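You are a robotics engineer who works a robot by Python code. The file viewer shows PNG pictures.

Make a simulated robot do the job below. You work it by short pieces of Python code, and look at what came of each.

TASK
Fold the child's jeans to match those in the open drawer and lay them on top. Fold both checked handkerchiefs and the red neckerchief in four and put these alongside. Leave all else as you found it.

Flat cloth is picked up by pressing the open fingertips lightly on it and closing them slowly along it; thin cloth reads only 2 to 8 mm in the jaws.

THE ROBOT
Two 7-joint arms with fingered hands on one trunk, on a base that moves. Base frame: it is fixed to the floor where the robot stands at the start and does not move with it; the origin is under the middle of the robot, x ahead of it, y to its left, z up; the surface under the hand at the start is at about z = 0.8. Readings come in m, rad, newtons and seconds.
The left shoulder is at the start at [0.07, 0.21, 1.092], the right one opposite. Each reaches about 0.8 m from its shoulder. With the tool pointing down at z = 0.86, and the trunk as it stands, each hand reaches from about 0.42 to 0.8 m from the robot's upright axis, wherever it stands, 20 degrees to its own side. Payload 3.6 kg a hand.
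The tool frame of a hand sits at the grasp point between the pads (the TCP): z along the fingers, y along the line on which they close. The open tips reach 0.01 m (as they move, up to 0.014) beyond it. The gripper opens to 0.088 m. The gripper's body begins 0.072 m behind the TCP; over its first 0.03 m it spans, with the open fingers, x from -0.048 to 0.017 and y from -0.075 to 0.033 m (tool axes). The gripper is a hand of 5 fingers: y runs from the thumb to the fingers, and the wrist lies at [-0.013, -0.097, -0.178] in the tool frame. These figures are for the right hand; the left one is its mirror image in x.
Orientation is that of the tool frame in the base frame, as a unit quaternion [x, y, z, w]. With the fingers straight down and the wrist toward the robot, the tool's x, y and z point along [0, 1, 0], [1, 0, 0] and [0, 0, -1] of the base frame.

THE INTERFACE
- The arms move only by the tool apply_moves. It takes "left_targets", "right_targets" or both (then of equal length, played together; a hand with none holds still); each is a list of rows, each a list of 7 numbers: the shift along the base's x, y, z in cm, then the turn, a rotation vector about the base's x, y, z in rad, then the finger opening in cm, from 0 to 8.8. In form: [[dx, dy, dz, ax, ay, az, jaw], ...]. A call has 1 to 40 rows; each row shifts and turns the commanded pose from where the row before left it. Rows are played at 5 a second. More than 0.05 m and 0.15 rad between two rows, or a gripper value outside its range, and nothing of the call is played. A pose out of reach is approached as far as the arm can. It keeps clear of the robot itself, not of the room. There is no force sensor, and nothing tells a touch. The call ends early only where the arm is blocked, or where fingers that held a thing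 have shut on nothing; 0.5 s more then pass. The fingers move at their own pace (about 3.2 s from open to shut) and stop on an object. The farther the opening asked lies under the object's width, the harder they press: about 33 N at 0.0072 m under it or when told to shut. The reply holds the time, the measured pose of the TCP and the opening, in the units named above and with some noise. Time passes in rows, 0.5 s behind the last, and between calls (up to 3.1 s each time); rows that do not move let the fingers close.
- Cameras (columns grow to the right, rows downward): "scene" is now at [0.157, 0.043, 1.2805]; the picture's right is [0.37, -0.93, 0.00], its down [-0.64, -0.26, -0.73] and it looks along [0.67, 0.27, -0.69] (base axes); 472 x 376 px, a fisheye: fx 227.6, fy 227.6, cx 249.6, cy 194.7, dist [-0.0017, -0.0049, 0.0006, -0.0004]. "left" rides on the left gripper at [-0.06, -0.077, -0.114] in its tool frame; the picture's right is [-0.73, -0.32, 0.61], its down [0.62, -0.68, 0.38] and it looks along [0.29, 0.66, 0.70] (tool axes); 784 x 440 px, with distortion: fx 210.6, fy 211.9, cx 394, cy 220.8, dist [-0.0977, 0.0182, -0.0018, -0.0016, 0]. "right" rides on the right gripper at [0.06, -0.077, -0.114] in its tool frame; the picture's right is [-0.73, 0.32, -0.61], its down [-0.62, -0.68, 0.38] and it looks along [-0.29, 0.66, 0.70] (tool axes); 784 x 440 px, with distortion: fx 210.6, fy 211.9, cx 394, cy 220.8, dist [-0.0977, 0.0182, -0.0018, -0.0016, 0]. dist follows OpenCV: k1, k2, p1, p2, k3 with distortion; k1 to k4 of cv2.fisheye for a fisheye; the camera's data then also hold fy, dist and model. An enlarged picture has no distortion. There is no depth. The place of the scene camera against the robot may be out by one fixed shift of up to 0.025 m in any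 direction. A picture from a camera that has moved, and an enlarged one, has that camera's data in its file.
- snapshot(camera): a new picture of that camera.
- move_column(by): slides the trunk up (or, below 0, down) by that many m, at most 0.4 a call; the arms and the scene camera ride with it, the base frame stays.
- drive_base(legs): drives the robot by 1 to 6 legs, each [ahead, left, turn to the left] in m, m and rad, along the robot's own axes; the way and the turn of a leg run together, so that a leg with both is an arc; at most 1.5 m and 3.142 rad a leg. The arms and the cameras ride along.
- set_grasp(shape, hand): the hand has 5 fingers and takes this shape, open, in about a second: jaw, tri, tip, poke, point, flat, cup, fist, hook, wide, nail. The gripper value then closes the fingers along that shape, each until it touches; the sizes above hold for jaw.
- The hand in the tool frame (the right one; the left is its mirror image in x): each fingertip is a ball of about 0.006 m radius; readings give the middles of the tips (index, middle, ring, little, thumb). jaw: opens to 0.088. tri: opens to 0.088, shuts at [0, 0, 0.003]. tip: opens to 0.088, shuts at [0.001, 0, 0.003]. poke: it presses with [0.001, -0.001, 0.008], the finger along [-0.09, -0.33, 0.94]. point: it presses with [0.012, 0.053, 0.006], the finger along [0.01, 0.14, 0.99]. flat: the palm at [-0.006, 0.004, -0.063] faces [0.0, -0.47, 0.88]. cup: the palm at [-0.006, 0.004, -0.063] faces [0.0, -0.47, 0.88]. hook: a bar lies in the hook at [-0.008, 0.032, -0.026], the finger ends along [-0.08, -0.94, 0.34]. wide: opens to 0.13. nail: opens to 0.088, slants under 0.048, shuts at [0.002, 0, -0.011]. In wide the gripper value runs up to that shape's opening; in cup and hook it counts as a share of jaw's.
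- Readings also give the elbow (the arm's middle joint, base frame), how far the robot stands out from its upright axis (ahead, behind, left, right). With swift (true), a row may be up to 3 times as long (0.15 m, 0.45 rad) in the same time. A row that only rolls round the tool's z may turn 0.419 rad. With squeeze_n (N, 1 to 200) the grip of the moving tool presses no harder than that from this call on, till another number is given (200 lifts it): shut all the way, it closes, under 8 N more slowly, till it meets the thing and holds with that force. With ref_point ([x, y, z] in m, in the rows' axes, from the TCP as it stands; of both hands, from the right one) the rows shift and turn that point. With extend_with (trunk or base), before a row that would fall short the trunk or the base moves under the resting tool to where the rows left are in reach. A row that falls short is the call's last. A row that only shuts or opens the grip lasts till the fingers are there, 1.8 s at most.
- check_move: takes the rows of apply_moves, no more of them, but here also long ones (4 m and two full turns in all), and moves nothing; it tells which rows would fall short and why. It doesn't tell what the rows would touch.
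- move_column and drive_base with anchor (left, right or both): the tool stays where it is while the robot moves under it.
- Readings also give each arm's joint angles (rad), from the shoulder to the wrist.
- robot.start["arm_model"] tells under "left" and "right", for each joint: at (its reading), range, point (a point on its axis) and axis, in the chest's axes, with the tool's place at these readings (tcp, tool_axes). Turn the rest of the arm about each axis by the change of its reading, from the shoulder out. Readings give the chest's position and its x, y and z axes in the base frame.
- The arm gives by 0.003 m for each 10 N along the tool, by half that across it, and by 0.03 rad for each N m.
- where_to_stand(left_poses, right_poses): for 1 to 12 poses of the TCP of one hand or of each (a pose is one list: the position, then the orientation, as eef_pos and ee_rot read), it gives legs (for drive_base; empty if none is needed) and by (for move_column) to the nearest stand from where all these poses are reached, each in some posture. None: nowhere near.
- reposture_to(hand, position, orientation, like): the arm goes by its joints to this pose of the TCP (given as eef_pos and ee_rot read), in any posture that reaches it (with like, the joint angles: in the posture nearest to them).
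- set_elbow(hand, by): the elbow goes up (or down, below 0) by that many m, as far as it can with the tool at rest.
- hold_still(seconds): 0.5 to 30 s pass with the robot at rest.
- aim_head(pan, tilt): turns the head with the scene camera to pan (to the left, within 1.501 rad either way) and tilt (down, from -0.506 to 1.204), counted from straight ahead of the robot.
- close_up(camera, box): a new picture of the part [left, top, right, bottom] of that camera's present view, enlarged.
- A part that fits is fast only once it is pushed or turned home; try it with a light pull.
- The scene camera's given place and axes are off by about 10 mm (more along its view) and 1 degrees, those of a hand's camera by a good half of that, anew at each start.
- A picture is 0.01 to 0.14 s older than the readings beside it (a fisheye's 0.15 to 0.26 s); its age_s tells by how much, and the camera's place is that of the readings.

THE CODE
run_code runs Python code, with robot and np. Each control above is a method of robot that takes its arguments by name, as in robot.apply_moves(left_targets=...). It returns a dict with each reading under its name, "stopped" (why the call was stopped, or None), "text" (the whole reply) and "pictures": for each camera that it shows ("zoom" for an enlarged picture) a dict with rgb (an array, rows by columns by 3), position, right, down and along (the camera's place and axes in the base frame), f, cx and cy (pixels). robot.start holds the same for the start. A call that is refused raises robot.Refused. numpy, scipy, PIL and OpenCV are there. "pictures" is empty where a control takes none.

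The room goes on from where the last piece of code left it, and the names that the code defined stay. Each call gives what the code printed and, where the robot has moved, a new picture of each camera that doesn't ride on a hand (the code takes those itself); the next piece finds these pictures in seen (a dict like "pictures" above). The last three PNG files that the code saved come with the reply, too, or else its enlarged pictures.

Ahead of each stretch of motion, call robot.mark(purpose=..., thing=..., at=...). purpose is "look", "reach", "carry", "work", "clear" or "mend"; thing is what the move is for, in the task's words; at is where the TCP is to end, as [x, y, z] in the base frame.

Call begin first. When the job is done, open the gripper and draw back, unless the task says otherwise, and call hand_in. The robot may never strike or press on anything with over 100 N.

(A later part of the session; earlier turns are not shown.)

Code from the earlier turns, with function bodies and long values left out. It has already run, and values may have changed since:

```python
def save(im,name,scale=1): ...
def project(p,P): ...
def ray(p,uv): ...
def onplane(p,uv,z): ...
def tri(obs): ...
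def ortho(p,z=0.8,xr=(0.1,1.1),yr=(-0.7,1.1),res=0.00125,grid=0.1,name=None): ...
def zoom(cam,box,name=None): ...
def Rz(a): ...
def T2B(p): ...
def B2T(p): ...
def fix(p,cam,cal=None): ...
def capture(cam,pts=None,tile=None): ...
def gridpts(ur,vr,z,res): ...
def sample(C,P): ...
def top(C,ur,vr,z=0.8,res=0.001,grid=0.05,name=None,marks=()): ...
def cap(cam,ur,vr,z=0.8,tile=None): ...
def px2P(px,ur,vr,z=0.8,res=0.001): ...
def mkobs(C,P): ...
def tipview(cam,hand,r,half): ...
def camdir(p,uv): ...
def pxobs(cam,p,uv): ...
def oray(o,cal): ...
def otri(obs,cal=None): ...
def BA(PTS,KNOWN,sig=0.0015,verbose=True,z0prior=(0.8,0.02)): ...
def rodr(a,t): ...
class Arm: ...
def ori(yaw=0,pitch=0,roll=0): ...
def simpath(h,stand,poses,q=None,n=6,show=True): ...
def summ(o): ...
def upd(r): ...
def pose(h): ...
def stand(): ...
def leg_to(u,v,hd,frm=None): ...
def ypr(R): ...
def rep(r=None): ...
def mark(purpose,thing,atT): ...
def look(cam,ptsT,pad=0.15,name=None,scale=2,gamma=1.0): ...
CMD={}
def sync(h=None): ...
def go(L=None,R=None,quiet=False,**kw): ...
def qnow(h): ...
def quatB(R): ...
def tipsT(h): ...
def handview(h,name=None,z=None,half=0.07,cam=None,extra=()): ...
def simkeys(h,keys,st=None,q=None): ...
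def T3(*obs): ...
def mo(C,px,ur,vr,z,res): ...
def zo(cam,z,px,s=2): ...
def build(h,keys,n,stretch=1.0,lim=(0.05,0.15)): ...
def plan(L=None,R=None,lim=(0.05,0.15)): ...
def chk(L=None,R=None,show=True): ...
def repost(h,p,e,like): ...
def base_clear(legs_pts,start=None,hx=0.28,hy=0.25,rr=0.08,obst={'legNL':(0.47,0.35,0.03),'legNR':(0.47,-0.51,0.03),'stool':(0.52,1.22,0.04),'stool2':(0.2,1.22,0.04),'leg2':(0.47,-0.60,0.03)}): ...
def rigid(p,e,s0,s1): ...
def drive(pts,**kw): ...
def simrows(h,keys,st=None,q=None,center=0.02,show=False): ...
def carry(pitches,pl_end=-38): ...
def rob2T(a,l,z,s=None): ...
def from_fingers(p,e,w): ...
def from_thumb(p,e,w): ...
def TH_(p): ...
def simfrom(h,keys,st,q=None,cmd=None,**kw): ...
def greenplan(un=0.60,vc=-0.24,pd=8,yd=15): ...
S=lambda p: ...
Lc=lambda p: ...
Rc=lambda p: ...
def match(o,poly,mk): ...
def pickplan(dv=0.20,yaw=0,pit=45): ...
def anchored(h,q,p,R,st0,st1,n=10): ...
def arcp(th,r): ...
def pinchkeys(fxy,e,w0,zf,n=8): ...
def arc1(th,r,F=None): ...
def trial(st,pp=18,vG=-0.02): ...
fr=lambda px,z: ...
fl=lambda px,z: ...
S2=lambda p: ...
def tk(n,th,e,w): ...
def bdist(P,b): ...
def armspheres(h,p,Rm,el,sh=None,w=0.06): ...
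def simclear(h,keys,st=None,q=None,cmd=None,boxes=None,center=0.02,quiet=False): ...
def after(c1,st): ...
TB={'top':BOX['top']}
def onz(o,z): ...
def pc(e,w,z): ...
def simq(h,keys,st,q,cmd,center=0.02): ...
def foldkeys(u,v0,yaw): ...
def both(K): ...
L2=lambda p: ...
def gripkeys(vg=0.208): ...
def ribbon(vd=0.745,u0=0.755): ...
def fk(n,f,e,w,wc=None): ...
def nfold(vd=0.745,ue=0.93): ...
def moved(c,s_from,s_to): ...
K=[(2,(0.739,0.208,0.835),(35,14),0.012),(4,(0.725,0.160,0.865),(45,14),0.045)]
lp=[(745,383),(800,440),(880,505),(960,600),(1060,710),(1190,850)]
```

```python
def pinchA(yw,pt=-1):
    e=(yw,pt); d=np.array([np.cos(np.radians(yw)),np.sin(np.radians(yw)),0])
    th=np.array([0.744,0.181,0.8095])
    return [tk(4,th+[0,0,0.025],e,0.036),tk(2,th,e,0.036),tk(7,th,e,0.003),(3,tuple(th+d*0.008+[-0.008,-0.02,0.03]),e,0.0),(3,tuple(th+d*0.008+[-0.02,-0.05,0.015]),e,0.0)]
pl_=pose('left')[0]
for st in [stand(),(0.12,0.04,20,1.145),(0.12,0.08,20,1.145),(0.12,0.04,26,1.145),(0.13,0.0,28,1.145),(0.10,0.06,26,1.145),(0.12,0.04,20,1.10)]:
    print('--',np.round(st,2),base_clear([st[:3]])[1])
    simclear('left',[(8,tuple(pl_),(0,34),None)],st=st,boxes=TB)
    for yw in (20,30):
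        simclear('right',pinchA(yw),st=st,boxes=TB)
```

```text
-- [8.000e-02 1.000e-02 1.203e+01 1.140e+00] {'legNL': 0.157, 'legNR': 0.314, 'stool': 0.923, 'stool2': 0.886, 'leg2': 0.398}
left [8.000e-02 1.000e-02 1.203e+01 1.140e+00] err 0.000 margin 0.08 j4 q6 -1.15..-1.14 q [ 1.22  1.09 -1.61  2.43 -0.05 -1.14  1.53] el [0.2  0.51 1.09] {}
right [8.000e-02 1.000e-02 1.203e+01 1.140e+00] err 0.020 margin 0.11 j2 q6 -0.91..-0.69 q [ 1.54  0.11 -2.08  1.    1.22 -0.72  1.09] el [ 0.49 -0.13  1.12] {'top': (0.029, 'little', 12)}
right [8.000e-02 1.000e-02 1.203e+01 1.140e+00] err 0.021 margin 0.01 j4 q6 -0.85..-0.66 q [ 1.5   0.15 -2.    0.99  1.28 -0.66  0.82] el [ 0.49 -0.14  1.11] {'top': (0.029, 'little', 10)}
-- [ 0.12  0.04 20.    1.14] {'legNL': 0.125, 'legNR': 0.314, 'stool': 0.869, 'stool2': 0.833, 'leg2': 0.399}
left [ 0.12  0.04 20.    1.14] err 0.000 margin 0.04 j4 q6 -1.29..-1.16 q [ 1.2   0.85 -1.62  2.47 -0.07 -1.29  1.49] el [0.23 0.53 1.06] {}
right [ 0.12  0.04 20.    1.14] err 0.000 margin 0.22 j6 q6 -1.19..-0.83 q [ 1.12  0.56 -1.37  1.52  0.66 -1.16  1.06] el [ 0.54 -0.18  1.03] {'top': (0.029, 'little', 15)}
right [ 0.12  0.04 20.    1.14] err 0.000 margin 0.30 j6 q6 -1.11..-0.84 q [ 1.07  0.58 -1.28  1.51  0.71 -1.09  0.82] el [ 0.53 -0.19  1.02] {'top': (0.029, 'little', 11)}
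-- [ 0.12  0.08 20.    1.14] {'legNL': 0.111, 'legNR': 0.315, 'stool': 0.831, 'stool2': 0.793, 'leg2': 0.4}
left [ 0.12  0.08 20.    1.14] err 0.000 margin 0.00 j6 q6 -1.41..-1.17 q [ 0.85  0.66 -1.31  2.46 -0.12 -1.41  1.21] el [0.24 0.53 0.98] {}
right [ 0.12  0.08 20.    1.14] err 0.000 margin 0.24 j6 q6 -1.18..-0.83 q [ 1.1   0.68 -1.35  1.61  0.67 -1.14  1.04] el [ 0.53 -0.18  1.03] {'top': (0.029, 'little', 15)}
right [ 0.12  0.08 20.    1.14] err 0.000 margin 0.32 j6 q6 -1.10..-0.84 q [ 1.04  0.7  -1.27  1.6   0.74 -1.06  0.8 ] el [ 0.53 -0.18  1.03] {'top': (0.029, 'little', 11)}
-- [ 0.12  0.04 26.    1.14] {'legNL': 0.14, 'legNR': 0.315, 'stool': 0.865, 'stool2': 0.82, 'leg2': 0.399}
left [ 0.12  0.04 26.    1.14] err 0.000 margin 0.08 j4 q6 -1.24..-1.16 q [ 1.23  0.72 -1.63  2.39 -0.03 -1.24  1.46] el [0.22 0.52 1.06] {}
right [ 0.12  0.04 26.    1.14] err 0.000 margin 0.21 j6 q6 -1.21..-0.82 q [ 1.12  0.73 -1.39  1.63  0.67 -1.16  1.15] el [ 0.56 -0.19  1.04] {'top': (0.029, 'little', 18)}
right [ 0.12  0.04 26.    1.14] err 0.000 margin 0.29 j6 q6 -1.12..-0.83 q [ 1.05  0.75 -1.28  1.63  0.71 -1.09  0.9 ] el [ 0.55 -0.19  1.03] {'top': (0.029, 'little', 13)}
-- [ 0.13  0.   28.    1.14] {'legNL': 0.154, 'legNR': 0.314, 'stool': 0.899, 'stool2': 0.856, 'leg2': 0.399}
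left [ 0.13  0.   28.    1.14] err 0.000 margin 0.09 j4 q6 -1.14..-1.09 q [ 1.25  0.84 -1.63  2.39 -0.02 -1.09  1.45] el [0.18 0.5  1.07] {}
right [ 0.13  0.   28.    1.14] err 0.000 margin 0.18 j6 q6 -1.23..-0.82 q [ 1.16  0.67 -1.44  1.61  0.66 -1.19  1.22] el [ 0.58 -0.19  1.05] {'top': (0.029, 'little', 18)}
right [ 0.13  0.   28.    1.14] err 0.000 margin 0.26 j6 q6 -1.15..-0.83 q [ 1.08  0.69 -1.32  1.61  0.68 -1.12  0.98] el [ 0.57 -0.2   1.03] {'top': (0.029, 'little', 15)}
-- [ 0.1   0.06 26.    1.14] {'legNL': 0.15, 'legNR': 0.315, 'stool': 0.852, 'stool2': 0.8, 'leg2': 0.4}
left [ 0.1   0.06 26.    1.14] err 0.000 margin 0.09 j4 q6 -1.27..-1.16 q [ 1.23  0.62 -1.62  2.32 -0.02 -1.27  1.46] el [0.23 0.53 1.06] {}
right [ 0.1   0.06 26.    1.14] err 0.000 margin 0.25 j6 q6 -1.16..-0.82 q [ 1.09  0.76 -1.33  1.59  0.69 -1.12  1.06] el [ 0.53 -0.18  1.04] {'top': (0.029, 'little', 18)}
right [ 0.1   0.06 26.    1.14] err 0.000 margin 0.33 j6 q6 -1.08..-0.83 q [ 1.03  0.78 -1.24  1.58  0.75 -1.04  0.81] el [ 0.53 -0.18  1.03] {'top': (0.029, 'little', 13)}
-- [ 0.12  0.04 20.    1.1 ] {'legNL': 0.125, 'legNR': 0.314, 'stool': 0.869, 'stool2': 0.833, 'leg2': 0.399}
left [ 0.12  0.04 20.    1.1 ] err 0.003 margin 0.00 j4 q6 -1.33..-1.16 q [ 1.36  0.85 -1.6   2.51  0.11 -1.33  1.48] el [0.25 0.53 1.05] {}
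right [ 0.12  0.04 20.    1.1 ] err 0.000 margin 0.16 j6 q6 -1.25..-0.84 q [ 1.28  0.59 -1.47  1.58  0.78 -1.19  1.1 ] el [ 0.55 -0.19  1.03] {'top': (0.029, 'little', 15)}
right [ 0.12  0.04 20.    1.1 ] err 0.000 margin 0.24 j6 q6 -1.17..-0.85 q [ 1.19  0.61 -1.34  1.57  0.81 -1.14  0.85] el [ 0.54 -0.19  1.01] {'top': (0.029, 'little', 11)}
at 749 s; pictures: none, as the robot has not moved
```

```python
s0=stand(); rel=Rz(-np.radians(s0[2]))@(pose('left')[0]-np.array([s0[0],s0[1],0]))
for hd in (26,30):
    b=np.array([0.332,0.235,0])-Rz(np.radians(hd))@rel; stB=(b[0],b[1],hd,1.145); print('--',np.round(stB,3),base_clear([stB[:3]]),after(CMD['right'],stB)[0].round(3))
    def pinchA(yw,pt=-1,du=-0.192):
        e=(yw,pt); d=np.array([np.cos(np.radians(yw)),np.sin(np.radians(yw)),0])
        th=np.array([0.744+du,0.19,0.8095])
        return [tk(4,th+[0,0,0.025],e,0.036),tk(2,th,e,0.036),tk(7,th,e,0.003),(3,tuple(th+d*0.008+[-0.008,-0.02,0.03]),e,0.0),(3,tuple(th+d*0.008+[-0.02,-0.05,0.015]),e,0.0)]
    for yw in (20,30): simclear('right',pinchA(yw),st=stB,boxes=TB)
    vt=0.235
    fold=[(4,(0.332,vt,0.955),(0,34),None),(4,(0.40,vt,0.965),(0,22),None),(4,(0.47,vt,0.93),(0,12),None),(4,(0.525,vt,0.87),(0,3),None),(3,(0.545,vt,0.825),(0,-3),None),(4,(0.52,vt,0.89),(0,15),0.06),(6,(0.335,vt,0.83),(0,55),0.086)]
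    q3,c3=simclear('left',fold,st=stB,boxes=TB)
    simclear('left',gripkeys(vt),st=stB,q=q3,cmd=c3,boxes=TB)
```

```text
-- [-0.041 -0.104 26.     1.145] ([[-0.15082902064038775, -0.06591029302620709, 0.24378560551852568]], {'legNL': 0.16, 'legNR': 0.314, 'stool': 0.925, 'stool2': 0.887, 'leg2': 0.392}) [0.548 0.2   0.865]
right [-0.04 -0.1  26.    1.14] err 0.000 margin 0.17 j6 q6 -1.24..-0.82 q [ 1.17  0.25 -1.4   1.25  0.61 -1.24  1.19] el [ 0.39 -0.18  1.03] {'top': (0.029, 'little', 18)}
right [-0.04 -0.1  26.    1.14] err 0.000 margin 0.25 j6 q6 -1.16..-0.82 q [ 1.13  0.28 -1.33  1.27  0.62 -1.16  0.98] el [ 0.39 -0.2   1.02] {'top': (0.029, 'little', 13)}
left [-0.04 -0.1  26.    1.14] err 0.000 margin 0.09 j4 q6 -1.05..-0.55 q [ 0.32  0.97 -1.1   1.96 -1.41 -0.61  2.22] el [-0.11  0.36  0.97] {'top': (0.043, 'little', 18)}
left [-0.04 -0.1  26.    1.14] err 0.000 margin 0.51 j7 q6 -0.62..-0.44 q [ 0.46  0.75 -1.09  1.7  -1.22 -0.44  2.06] el [-0.05  0.34  0.94] {'top': (0.028, 'little', 14)}
-- [-1.700e-02 -1.290e-01  3.000e+01  1.145e+00] ([[-0.13934741060406264, -0.0931648131036612, 0.31359877559829885]], {'legNL': 0.161, 'legNR': 0.294, 'stool': 0.925, 'stool2': 0.887, 'leg2': 0.371}) [0.55  0.215 0.865]
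right [-2.00e-02 -1.30e-01  3.00e+01  1.14e+00] err 0.000 margin 0.13 j6 q6 -1.28..-0.82 q [ 1.22  0.3  -1.49  1.33  0.64 -1.28  1.33] el [ 0.42 -0.19  1.04] {'top': (0.029, 'little', 19)}
right [-2.00e-02 -1.30e-01  3.00e+01  1.14e+00] err 0.000 margin 0.20 j6 q6 -1.21..-0.82 q [ 1.14  0.33 -1.38  1.35  0.61 -1.21  1.11] el [ 0.42 -0.2   1.03] {'top': (0.029, 'little', 15)}
left [-2.00e-02 -1.30e-01  3.00e+01  1.14e+00] err 0.000 margin 0.10 j4 q6 -1.02..-0.33 q [ 0.08  0.88 -0.77  1.93 -1.66 -0.36  2.37] el [-0.14  0.3   0.94] {'top': (0.043, 'little', 18)}
left [-2.00e-02 -1.30e-01  3.00e+01  1.14e+00] err 0.000 margin 0.32 j7 q6 -0.50..-0.20 q [ 0.29  0.67 -0.82  1.69 -1.36 -0.21  2.05] el [-0.07  0.28  0.91] {'top': (0.028, 'little', 14)}
at 749 s; pictures: none, as the robot has not moved
```

```python
hd=25; b=np.array([0.340,0.235,0])-Rz(np.radians(hd))@rel
mark('work','red neckerchief (second fold)',(0.335,0.235,0.955))
drive([(b[0],b[1],hd)])
vt=0.235
L=[(3,(0.335,vt,0.955),(0,34),None)]; R=[(3,(0.562,0.185,0.858),(28,2),0.036)]
if chk(L,R):
    go(L,R)
    pts=[(a,b_,0.805) for a in(0.50,0.60) for b_ in(0.12,0.25)]
    zs=look('scene',[(a,b_,0.805) for a in(0.36,0.62) for b_ in(0.10,0.36)],pad=0.03,name='a.png',gamma=0.7)
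    zl=look('left',pts,pad=0.05,name='b.png',gamma=0.7)
    zr=look('right',pts,pad=0.03,name='c.png',gamma=0.7)
```

```text
{'legNL': 0.16, 'legNR': 0.314, 'stool': 0.925, 'stool2': 0.887, 'leg2': 0.393}
left [0.3426 0.2348 0.9547] [13.  34.  -0.1] w 0.0 q [ 1.24  1.08 -1.63  2.45 -0.05 -1.18  1.54] elbow [-0.03  0.43  1.09]
right [0.557  0.1958 0.8644] [57.9 14.  -0.2] w 0.0429 q [ 1.09  0.32 -1.2   1.28  0.74 -0.78  0.43] elbow [ 0.39 -0.2   1.01]
stand [-0.037 -0.093 25.096  1.145] t 751.3
check (5 rows): every row is in reach
left dev mm [-2.3 -0.1  0.3] deg [-0.1  0.1  0. ]
right dev mm [-1.6  0.4  0.2] deg [ 0.1 -0.   0. ]
left [0.3327 0.2349 0.9553] [ 0.1 33.9 -0.1] w 0.0 q [ 1.26  1.23 -1.64  2.43 -0.02 -0.79  1.45] elbow [-0.07  0.43  1.1 ]
right [0.5604 0.1854 0.8582] [28.   2.1  0.1] w 0.0356 q [ 1.11  0.15 -1.16  1.16  0.5  -1.22  0.9 ] elbow [ 0.38 -0.15  1.02]
stand [-0.037 -0.093 25.096  1.145] t 753.7
at 754 s; pictures: scene, a.png, b.png, c.png
```

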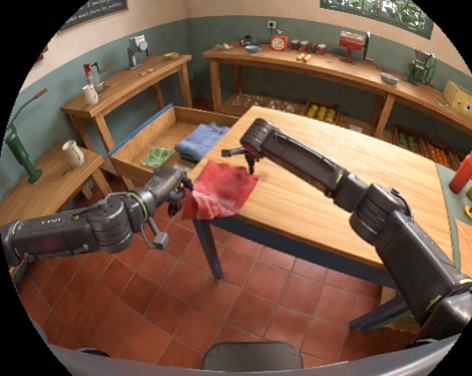

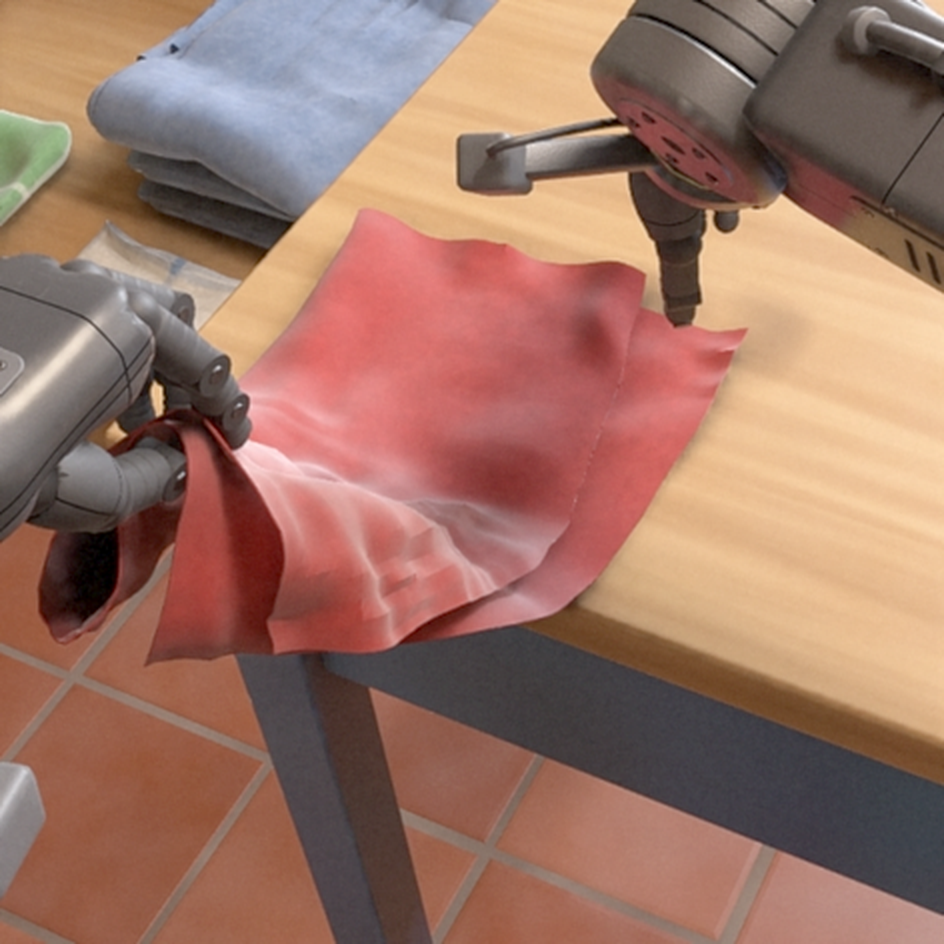

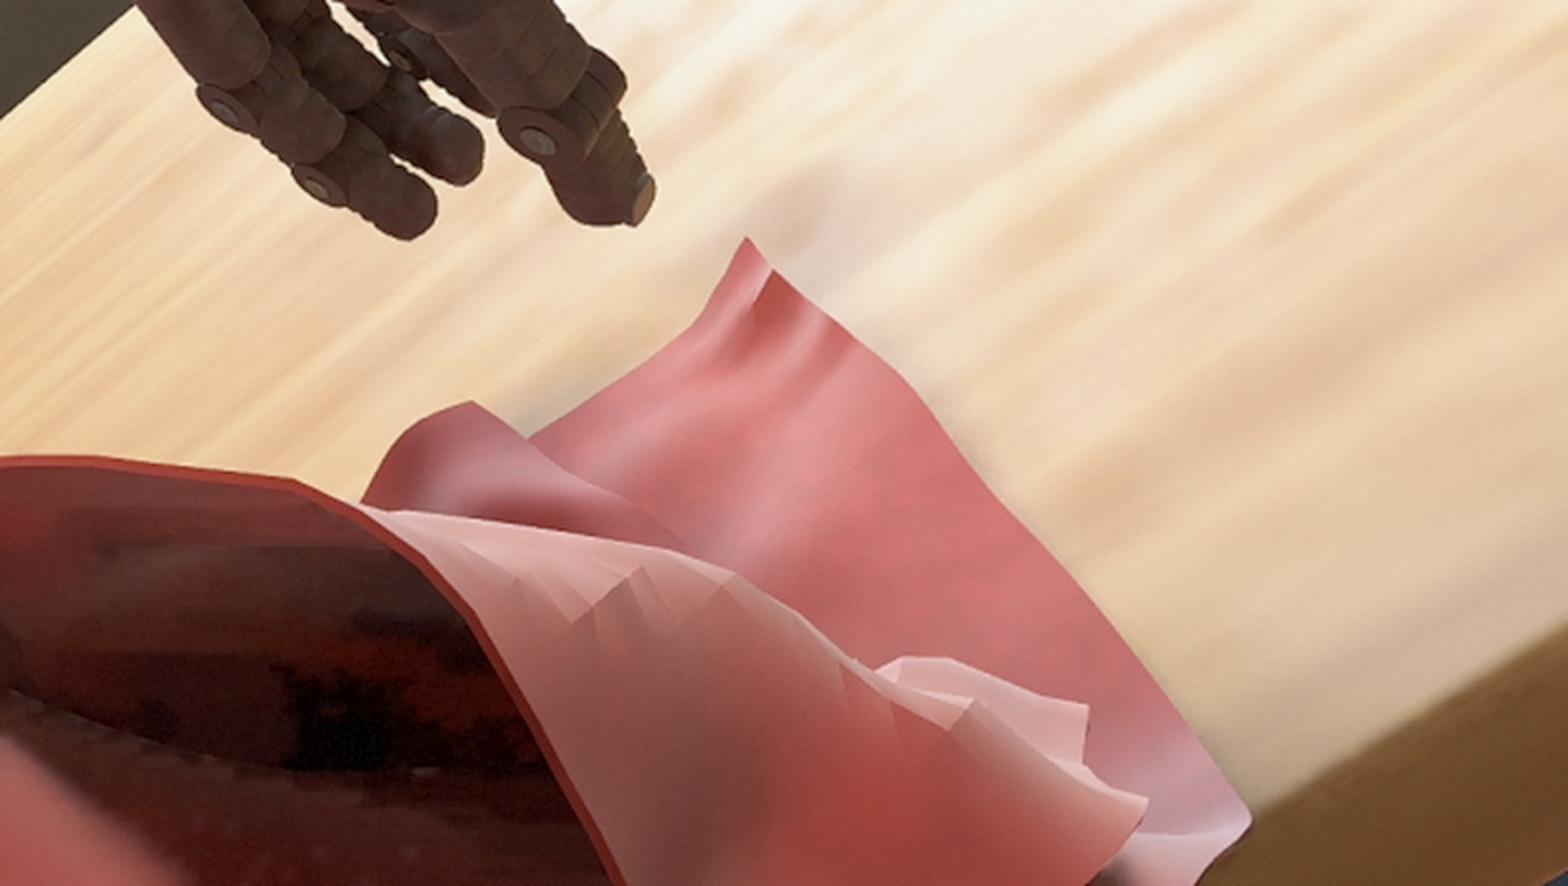

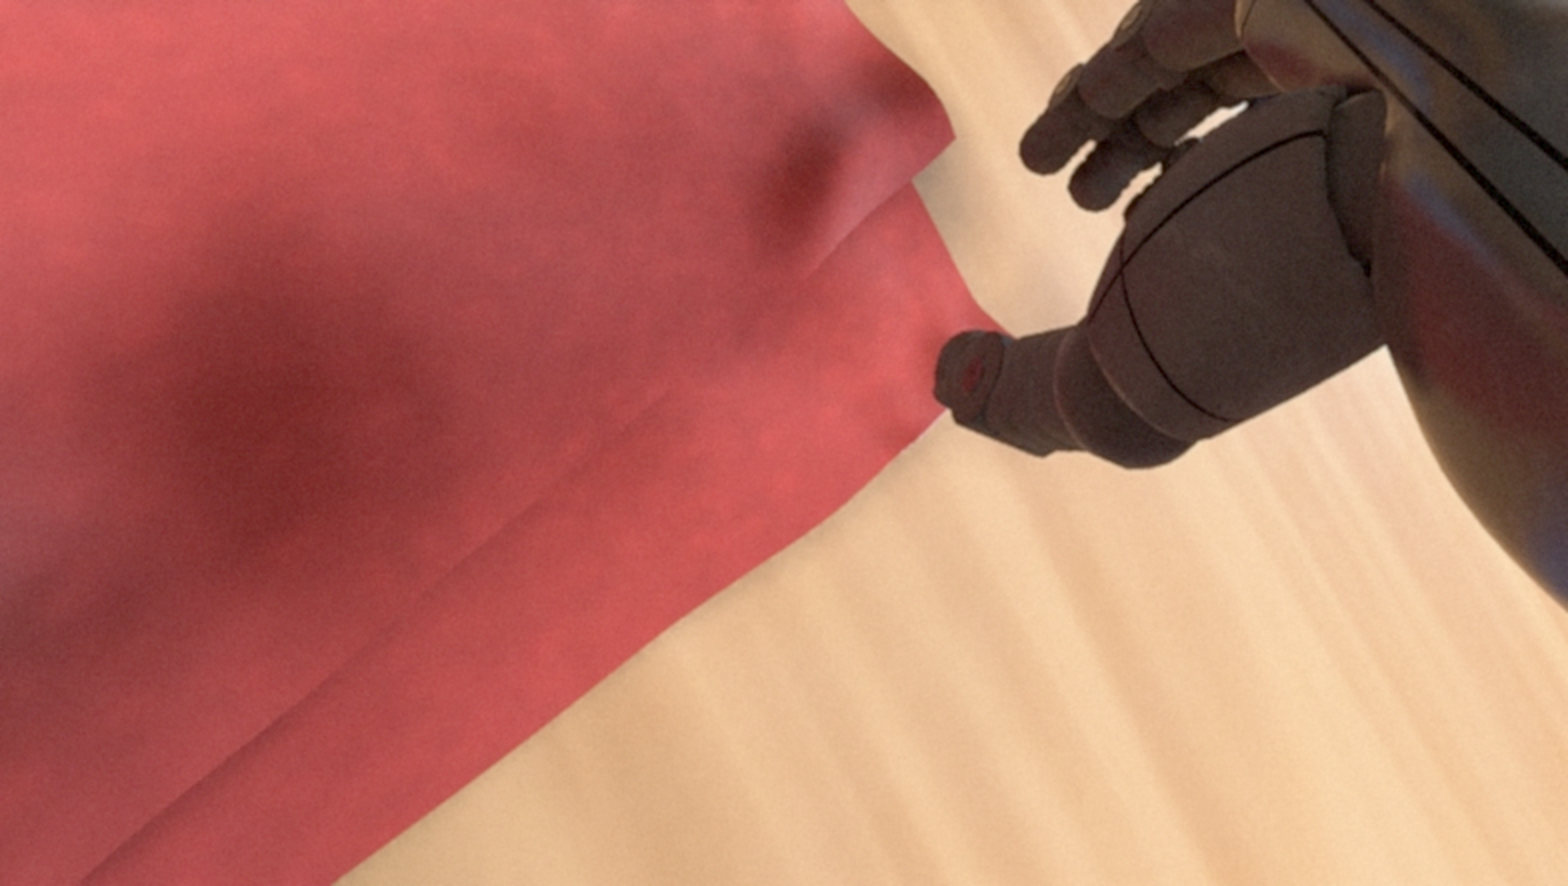

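```python
print('A',T3(S((645,273)),Lc((472,401)),Rc((955,138))))
print('cross',T3(S((641,307)),Lc((530,437)),Rc((913,180))))
print('D',T3(S((748,328)),Lc((746,237))))
lp=[(472,401),(440,412),(410,430),(385,460),(362,500)]
for p in [(945,108),(925,78),(900,57)]: print(p,match(Rc(p),lp,Lc))
print('index',T3(Lc((405,208)),Rc((1043,150))),'middle',T3(Lc((455,152)),Rc((1093,187))))
print(tipsT('right').round(4))
for n,p,z in [('spine far',(362,209),0.82),('spine',(290,325),0.815),('Them',(572,520),0.807),('Bhem',(600,578),0.803)]: print(n,onz(S(p),z))
```

```text
A (array([0.596, 0.217, 0.808]), array([0.8, 0.4, 0.7]))
cross (array([0.581, 0.212, 0.803]), array([1.4, 0.7, 1. ]))
D (array([0.581, 0.16 , 0.81 ]), array([0.8, 0.8]))
(945, 108) (array([0.597, 0.225, 0.811]), array([0.1, 0.1]))
(925, 78) (array([0.597, 0.236, 0.809]), array([0., 0.]))
(900, 57) (array([0.596, 0.244, 0.806]), array([0.1, 0.1]))
index (array([0.577, 0.201, 0.855]), array([0.2, 0.2])) middle (array([0.586, 0.189, 0.854]), array([0.3, 0.3]))
[[0.58   0.2014 0.8554]
 [0.5846 0.189  0.8562]
 [0.593  0.1768 0.8579]
 [0.6001 0.1657 0.8691]
 [0.5385 0.1736 0.8543]]
spine far [0.569 0.348 0.82 ]
spine [0.495 0.34  0.815]
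Them [0.453 0.182 0.807]
Bhem [0.434 0.161 0.803]
at 754 s; pictures: none, as the robot has not moved
```

```python
e=(20,-2); d=np.array([np.cos(np.radians(20)),np.sin(np.radians(20)),0]); th=np.array([0.574,0.2235,0.8102])
def tcp(w,dz=0): return tuple(th+d*(w/2+0.0065)+[0,0,dz])
K=[(3,tcp(0.032,0.022),e,0.032),(3,tcp(0.032),e,0.032),(7,tcp(0.002),e,0.002),(1,None,None,0.0)]
simclear('right',K,boxes=TB)
if chk(None,K):
    mark('reach','red neckerchief (top corner)',K[2][1])
    go(None,K[:2]); print(tipsT('right').round(4))
    pts=[(a,b_,0.805) for a in(0.56,0.62) for b_ in(0.19,0.26)]
    zr=look('right',pts,pad=0.03,name='c.png',gamma=0.6)
    zs=look('scene',pts,pad=0.2,name='a.png',gamma=0.7)
```

```text
right [-0.04 -0.09 25.1   1.14] err 0.023 margin 0.10 j2 q6 -1.15..-0.78 q [ 1.36 -0.3  -2.14  0.25  1.53 -0.79  0.88] el [ 0.32 -0.04  1.07] {'top': (0.027, 'little', 5)}
check (14 rows): right hand would fall short: row 3, 5 (row 3: the arm is stretched; short by 0.007 m and 0.017 rad; another posture of the arm reaches the last pose; with extend_with the robot looks for a place from which the rows are in reach)
at 754 s; pictures: scene
```

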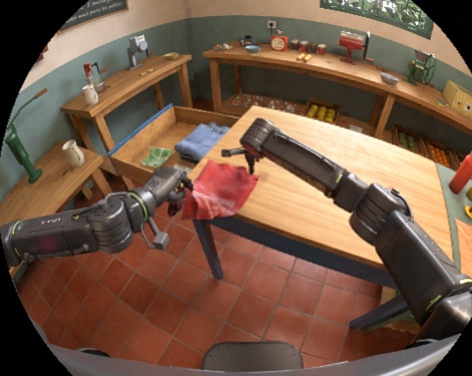

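```python
pl_=pose('left')[0]
Kp=K+[(3,tuple(np.array(tcp(0.002))+[-0.005,-0.025,0.03]),e,0.0),(3,tuple(np.array(tcp(0.002))+[-0.012,-0.056,0.012]),e,0.0)]
for st in [(-0.037,-0.04,25,1.145),(-0.03,-0.04,28,1.145),(-0.03,-0.02,25,1.145),(-0.02,-0.05,29,1.145)]:
    print('--',st)
    simclear('right',Kp,st=st,boxes=TB)
    q3,c3=simclear('left',fold,st=st,boxes=TB)
    simclear('left',gripkeys(vt),st=st,q=q3,cmd=c3,boxes=TB)
```

```text
-- (-0.037, -0.04, 25, 1.145)
right [-0.04 -0.04 25.    1.14] err 0.000 margin 0.18 j6 q6 -1.24..-1.06 q [ 1.11  0.31 -1.29  1.25  0.59 -1.23  1.07] el [ 0.39 -0.15  1.02] {'top': (0.027, 'little', 5)}
left [-0.04 -0.04 25.    1.14] err 0.000 margin 0.03 j4 q6 -1.01..-0.77 q [ 0.54  0.93 -1.48  2.05 -1.25 -0.89  2.04] el [-0.06  0.43  0.97] {'top': (0.043, 'little', 18)}
left [-0.04 -0.04 25.    1.14] err 0.000 margin 0.54 j6 q6 -0.88..-0.72 q [ 0.62  0.73 -1.4   1.8  -1.06 -0.72  1.96] el [-0.01  0.41  0.95] {'top': (0.028, 'little', 14)}
-- (-0.03, -0.04, 28, 1.145)
right [-0.03 -0.04 28.    1.14] err 0.000 margin 0.15 j6 q6 -1.27..-1.13 q [ 1.12  0.41 -1.32  1.35  0.61 -1.25  1.14] el [ 0.41 -0.15  1.02] {'top': (0.027, 'little', 5)}
left [-0.03 -0.04 28.    1.14] err 0.000 margin 0.04 j4 q6 -1.00..-0.75 q [ 0.54  0.89 -1.47  2.04 -1.26 -0.84  2.03] el [-0.07  0.42  0.96] {'top': (0.043, 'little', 18)}
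left [-0.03 -0.04 28.    1.14] err 0.000 margin 0.55 j4 q6 -0.83..-0.69 q [ 0.62  0.69 -1.4   1.79 -1.07 -0.69  1.94] el [-0.02  0.4   0.94] {'top': (0.028, 'little', 14)}
-- (-0.03, -0.02, 25, 1.145)
right [-3.00e-02 -2.00e-02  2.50e+01  1.14e+00] err 0.000 margin 0.16 j6 q6 -1.26..-1.13 q [ 1.12  0.39 -1.33  1.36  0.61 -1.24  1.11] el [ 0.4  -0.15  1.02] {'top': (0.027, 'little', 5)}
left [-3.00e-02 -2.00e-02  2.50e+01  1.14e+00] err 0.004 margin 0.00 j4 q6 -1.10..-0.82 q [ 0.6   0.9  -1.59  2.08 -1.23 -0.97  2.  ] el [-0.04  0.45  0.97] {'top': (0.043, 'little', 18)}
left [-3.00e-02 -2.00e-02  2.50e+01  1.14e+00] err 0.000 margin 0.45 j6 q6 -0.96..-0.80 q [ 0.65  0.71 -1.48  1.84 -1.04 -0.8   1.93] el [0.01 0.43 0.95] {'top': (0.028, 'little', 14)}
-- (-0.02, -0.05, 29, 1.145)
right [-2.00e-02 -5.00e-02  2.90e+01  1.14e+00] err 0.000 margin 0.13 j6 q6 -1.29..-1.16 q [ 1.13  0.41 -1.34  1.38  0.61 -1.27  1.18] el [ 0.42 -0.16  1.03] {'top': (0.027, 'little', 5)}
left [-2.00e-02 -5.00e-02  2.90e+01  1.14e+00] err 0.000 margin 0.03 j4 q6 -0.97..-0.74 q [ 0.5   0.91 -1.42  2.04 -1.29 -0.79  2.05] el [-0.08  0.41  0.96] {'top': (0.043, 'little', 18)}
left [-2.00e-02 -5.00e-02  2.90e+01  1.14e+00] err 0.000 margin 0.54 j4 q6 -0.79..-0.65 q [ 0.59  0.71 -1.37  1.8  -1.1  -0.65  1.95] el [-0.02  0.39  0.94] {'top': (0.028, 'little', 14)}
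at 754 s; pictures: none, as the robot has not moved
```

```python
mark('reach','red neckerchief (top corner)',K[2][1])
drive([(-0.043,-0.04,26)],anchor='left')
pts=[(a,b_,0.805) for a in(0.56,0.62) for b_ in(0.19,0.26)]
zr=look('right',pts,pad=0.05,name='c.png',gamma=0.6)
zl=look('left',[(a,b_,0.805) for a in(0.54,0.62) for b_ in(0.14,0.26)],pad=0.05,name='b.png',gamma=0.7)
zs=look('scene',[(a,b_,0.805) for a in(0.52,0.62) for b_ in(0.14,0.28)],pad=0.1,name='a.png',gamma=0.7)
```

```text
{'legNL': 0.322, 'legNR': 0.322, 'stool': 0.998, 'stool2': 0.909, 'leg2': 0.397}
left [0.3329 0.2344 0.9554] [ 0.1 34.1 -0.1] w 0.0 q [ 1.25  1.02 -1.65  2.47 -0.05 -1.02  1.46] elbow [-0.03  0.48  1.08]
right [0.5494 0.2473 0.8579] [28.9  2.1 -0. ] w 0.0356 q [ 1.11  0.15 -1.16  1.16  0.5  -1.22  0.9 ] elbow [ 0.37 -0.09  1.02]
stand [-0.042 -0.042 26.184  1.145] t 755.8
at 756 s; pictures: scene, c.png, b.png, a.png
```

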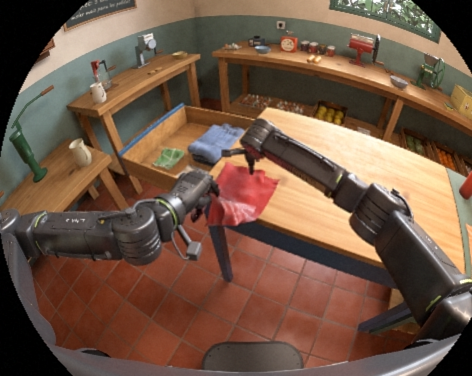

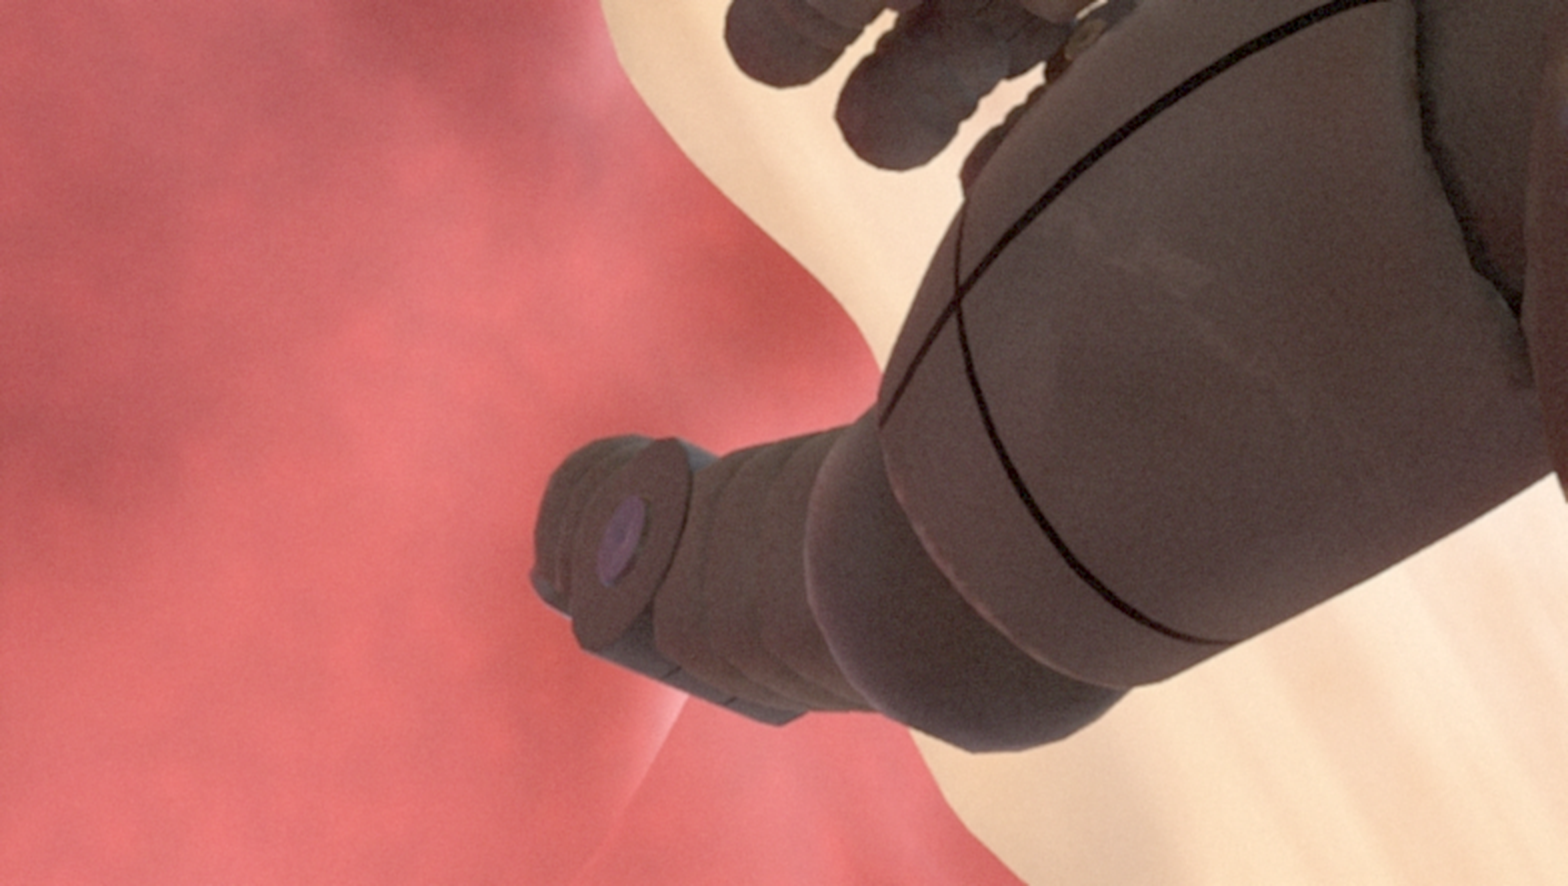

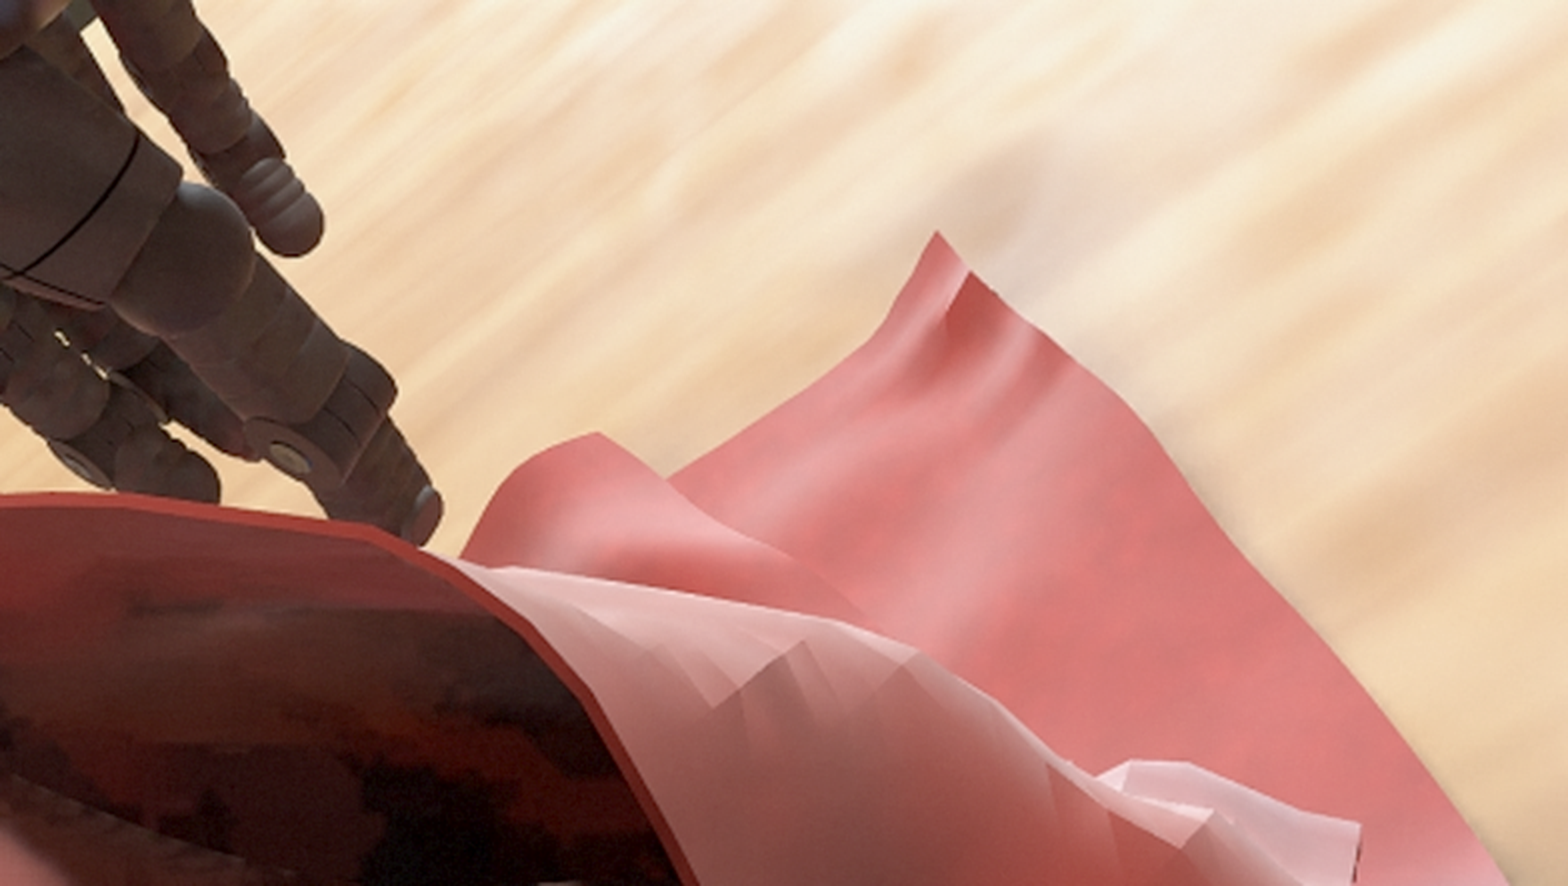

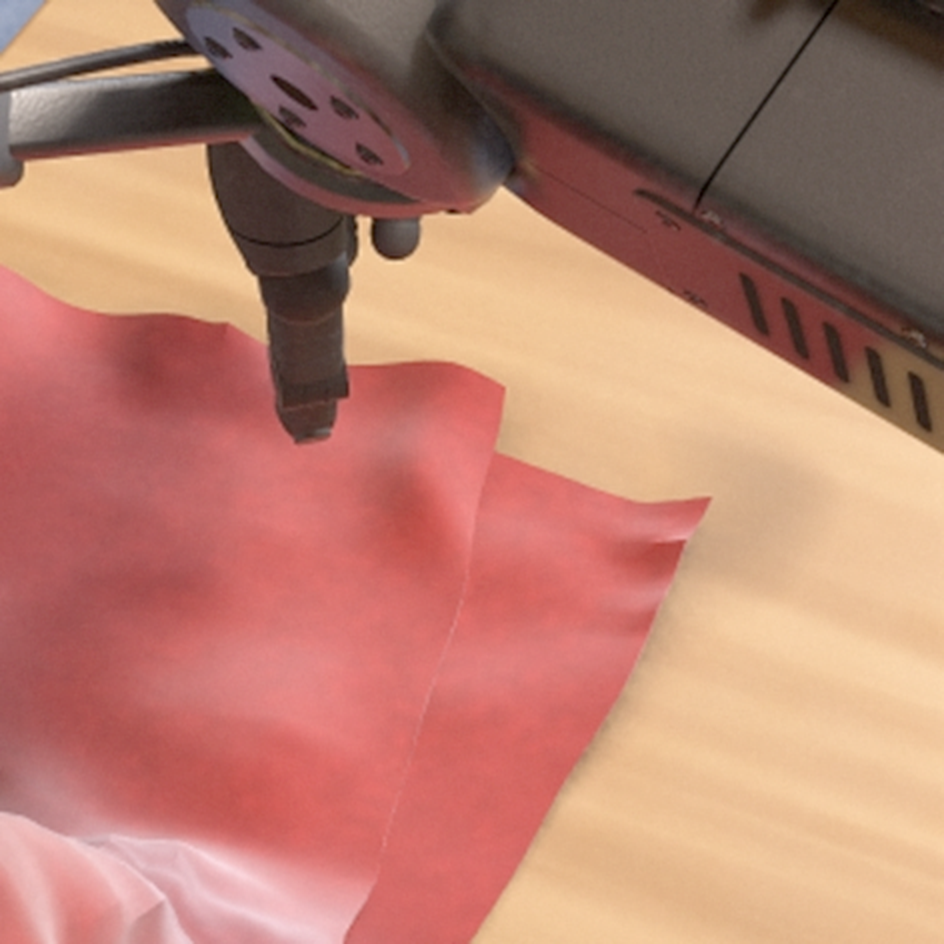

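```python
A,er=T3(S((505,388)),Lc((599,432))); print('A',A,er,'D',T3(S((712,496)),Lc((937,231))))
print(onz(Rc((860,330)),0.811),onz(Rc((810,270)),0.809))
if np.linalg.norm(A[:2]-[0.596,0.217])<0.005 and chk(None,K):
    go(None,K[:2]); print(tipsT('right').round(4))
    zr=look('right',pts,pad=0.05,name='b.png',gamma=0.6)
    go(None,K[2:],squeeze_n=8); print(tipsT('right').round(4))
    zr=look('right',pts,pad=0.05,name='c.png',gamma=0.6)
    zs=look('scene',[(a,b_,0.805) for a in(0.52,0.62) for b_ in(0.14,0.28)],pad=0.1,name='a.png',gamma=0.7)
```

```text
A [0.592 0.215 0.81 ] [0.8 0.8] D (array([0.58 , 0.16 , 0.809]), array([1.1, 1.1]))
[0.596 0.229 0.811] [0.595 0.238 0.809]
check (14 rows): every row is in reach
right dev mm [-1.5  0.   0.5] deg [ 0.  -0.1  0. ]
left [0.3328 0.2342 0.9556] [ 0.1 34.1  0.1] w 0.0 q [ 1.25  1.02 -1.65  2.47 -0.05 -1.02  1.46] elbow [-0.03  0.48  1.08]
right [0.5937 0.2312 0.8107] [20.  -1.9 -0. ] w 0.033 q [ 1.13  0.03 -1.12  0.77  0.5  -1.09  0.88] elbow [ 0.36 -0.06  1.02]
stand [-0.042 -0.042 26.184  1.145] t 757.6
[[0.6124 0.243  0.8072]
 [0.6172 0.2302 0.8066]
 [0.6226 0.217  0.8086]
 [0.6286 0.2063 0.8203]
 [0.5727 0.2237 0.8087]]
right dev mm [-1.4  0.2  0.3] deg [0.  0.1 0. ]
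left [0.3329 0.2341 0.9556] [ 0.1 34.1  0.1] w 0.0 q [ 1.25  1.02 -1.65  2.47 -0.05 -1.02  1.46] elbow [-0.03  0.48  1.08]
right [0.5797 0.2263 0.8105] [20. -2.  0.] w 0.007 q [ 1.09  0.08 -1.13  0.9   0.48 -1.15  0.93] elbow [ 0.36 -0.08  1.01]
stand [-0.042 -0.042 26.184  1.145] t 759.8
[[0.585  0.2335 0.8076]
 [0.5883 0.2197 0.8083]
 [0.5909 0.2062 0.8091]
 [0.5978 0.1942 0.8206]
 [0.5776 0.2265 0.8103]]
at 760 s; pictures: scene, b.png, c.png, a.png
```

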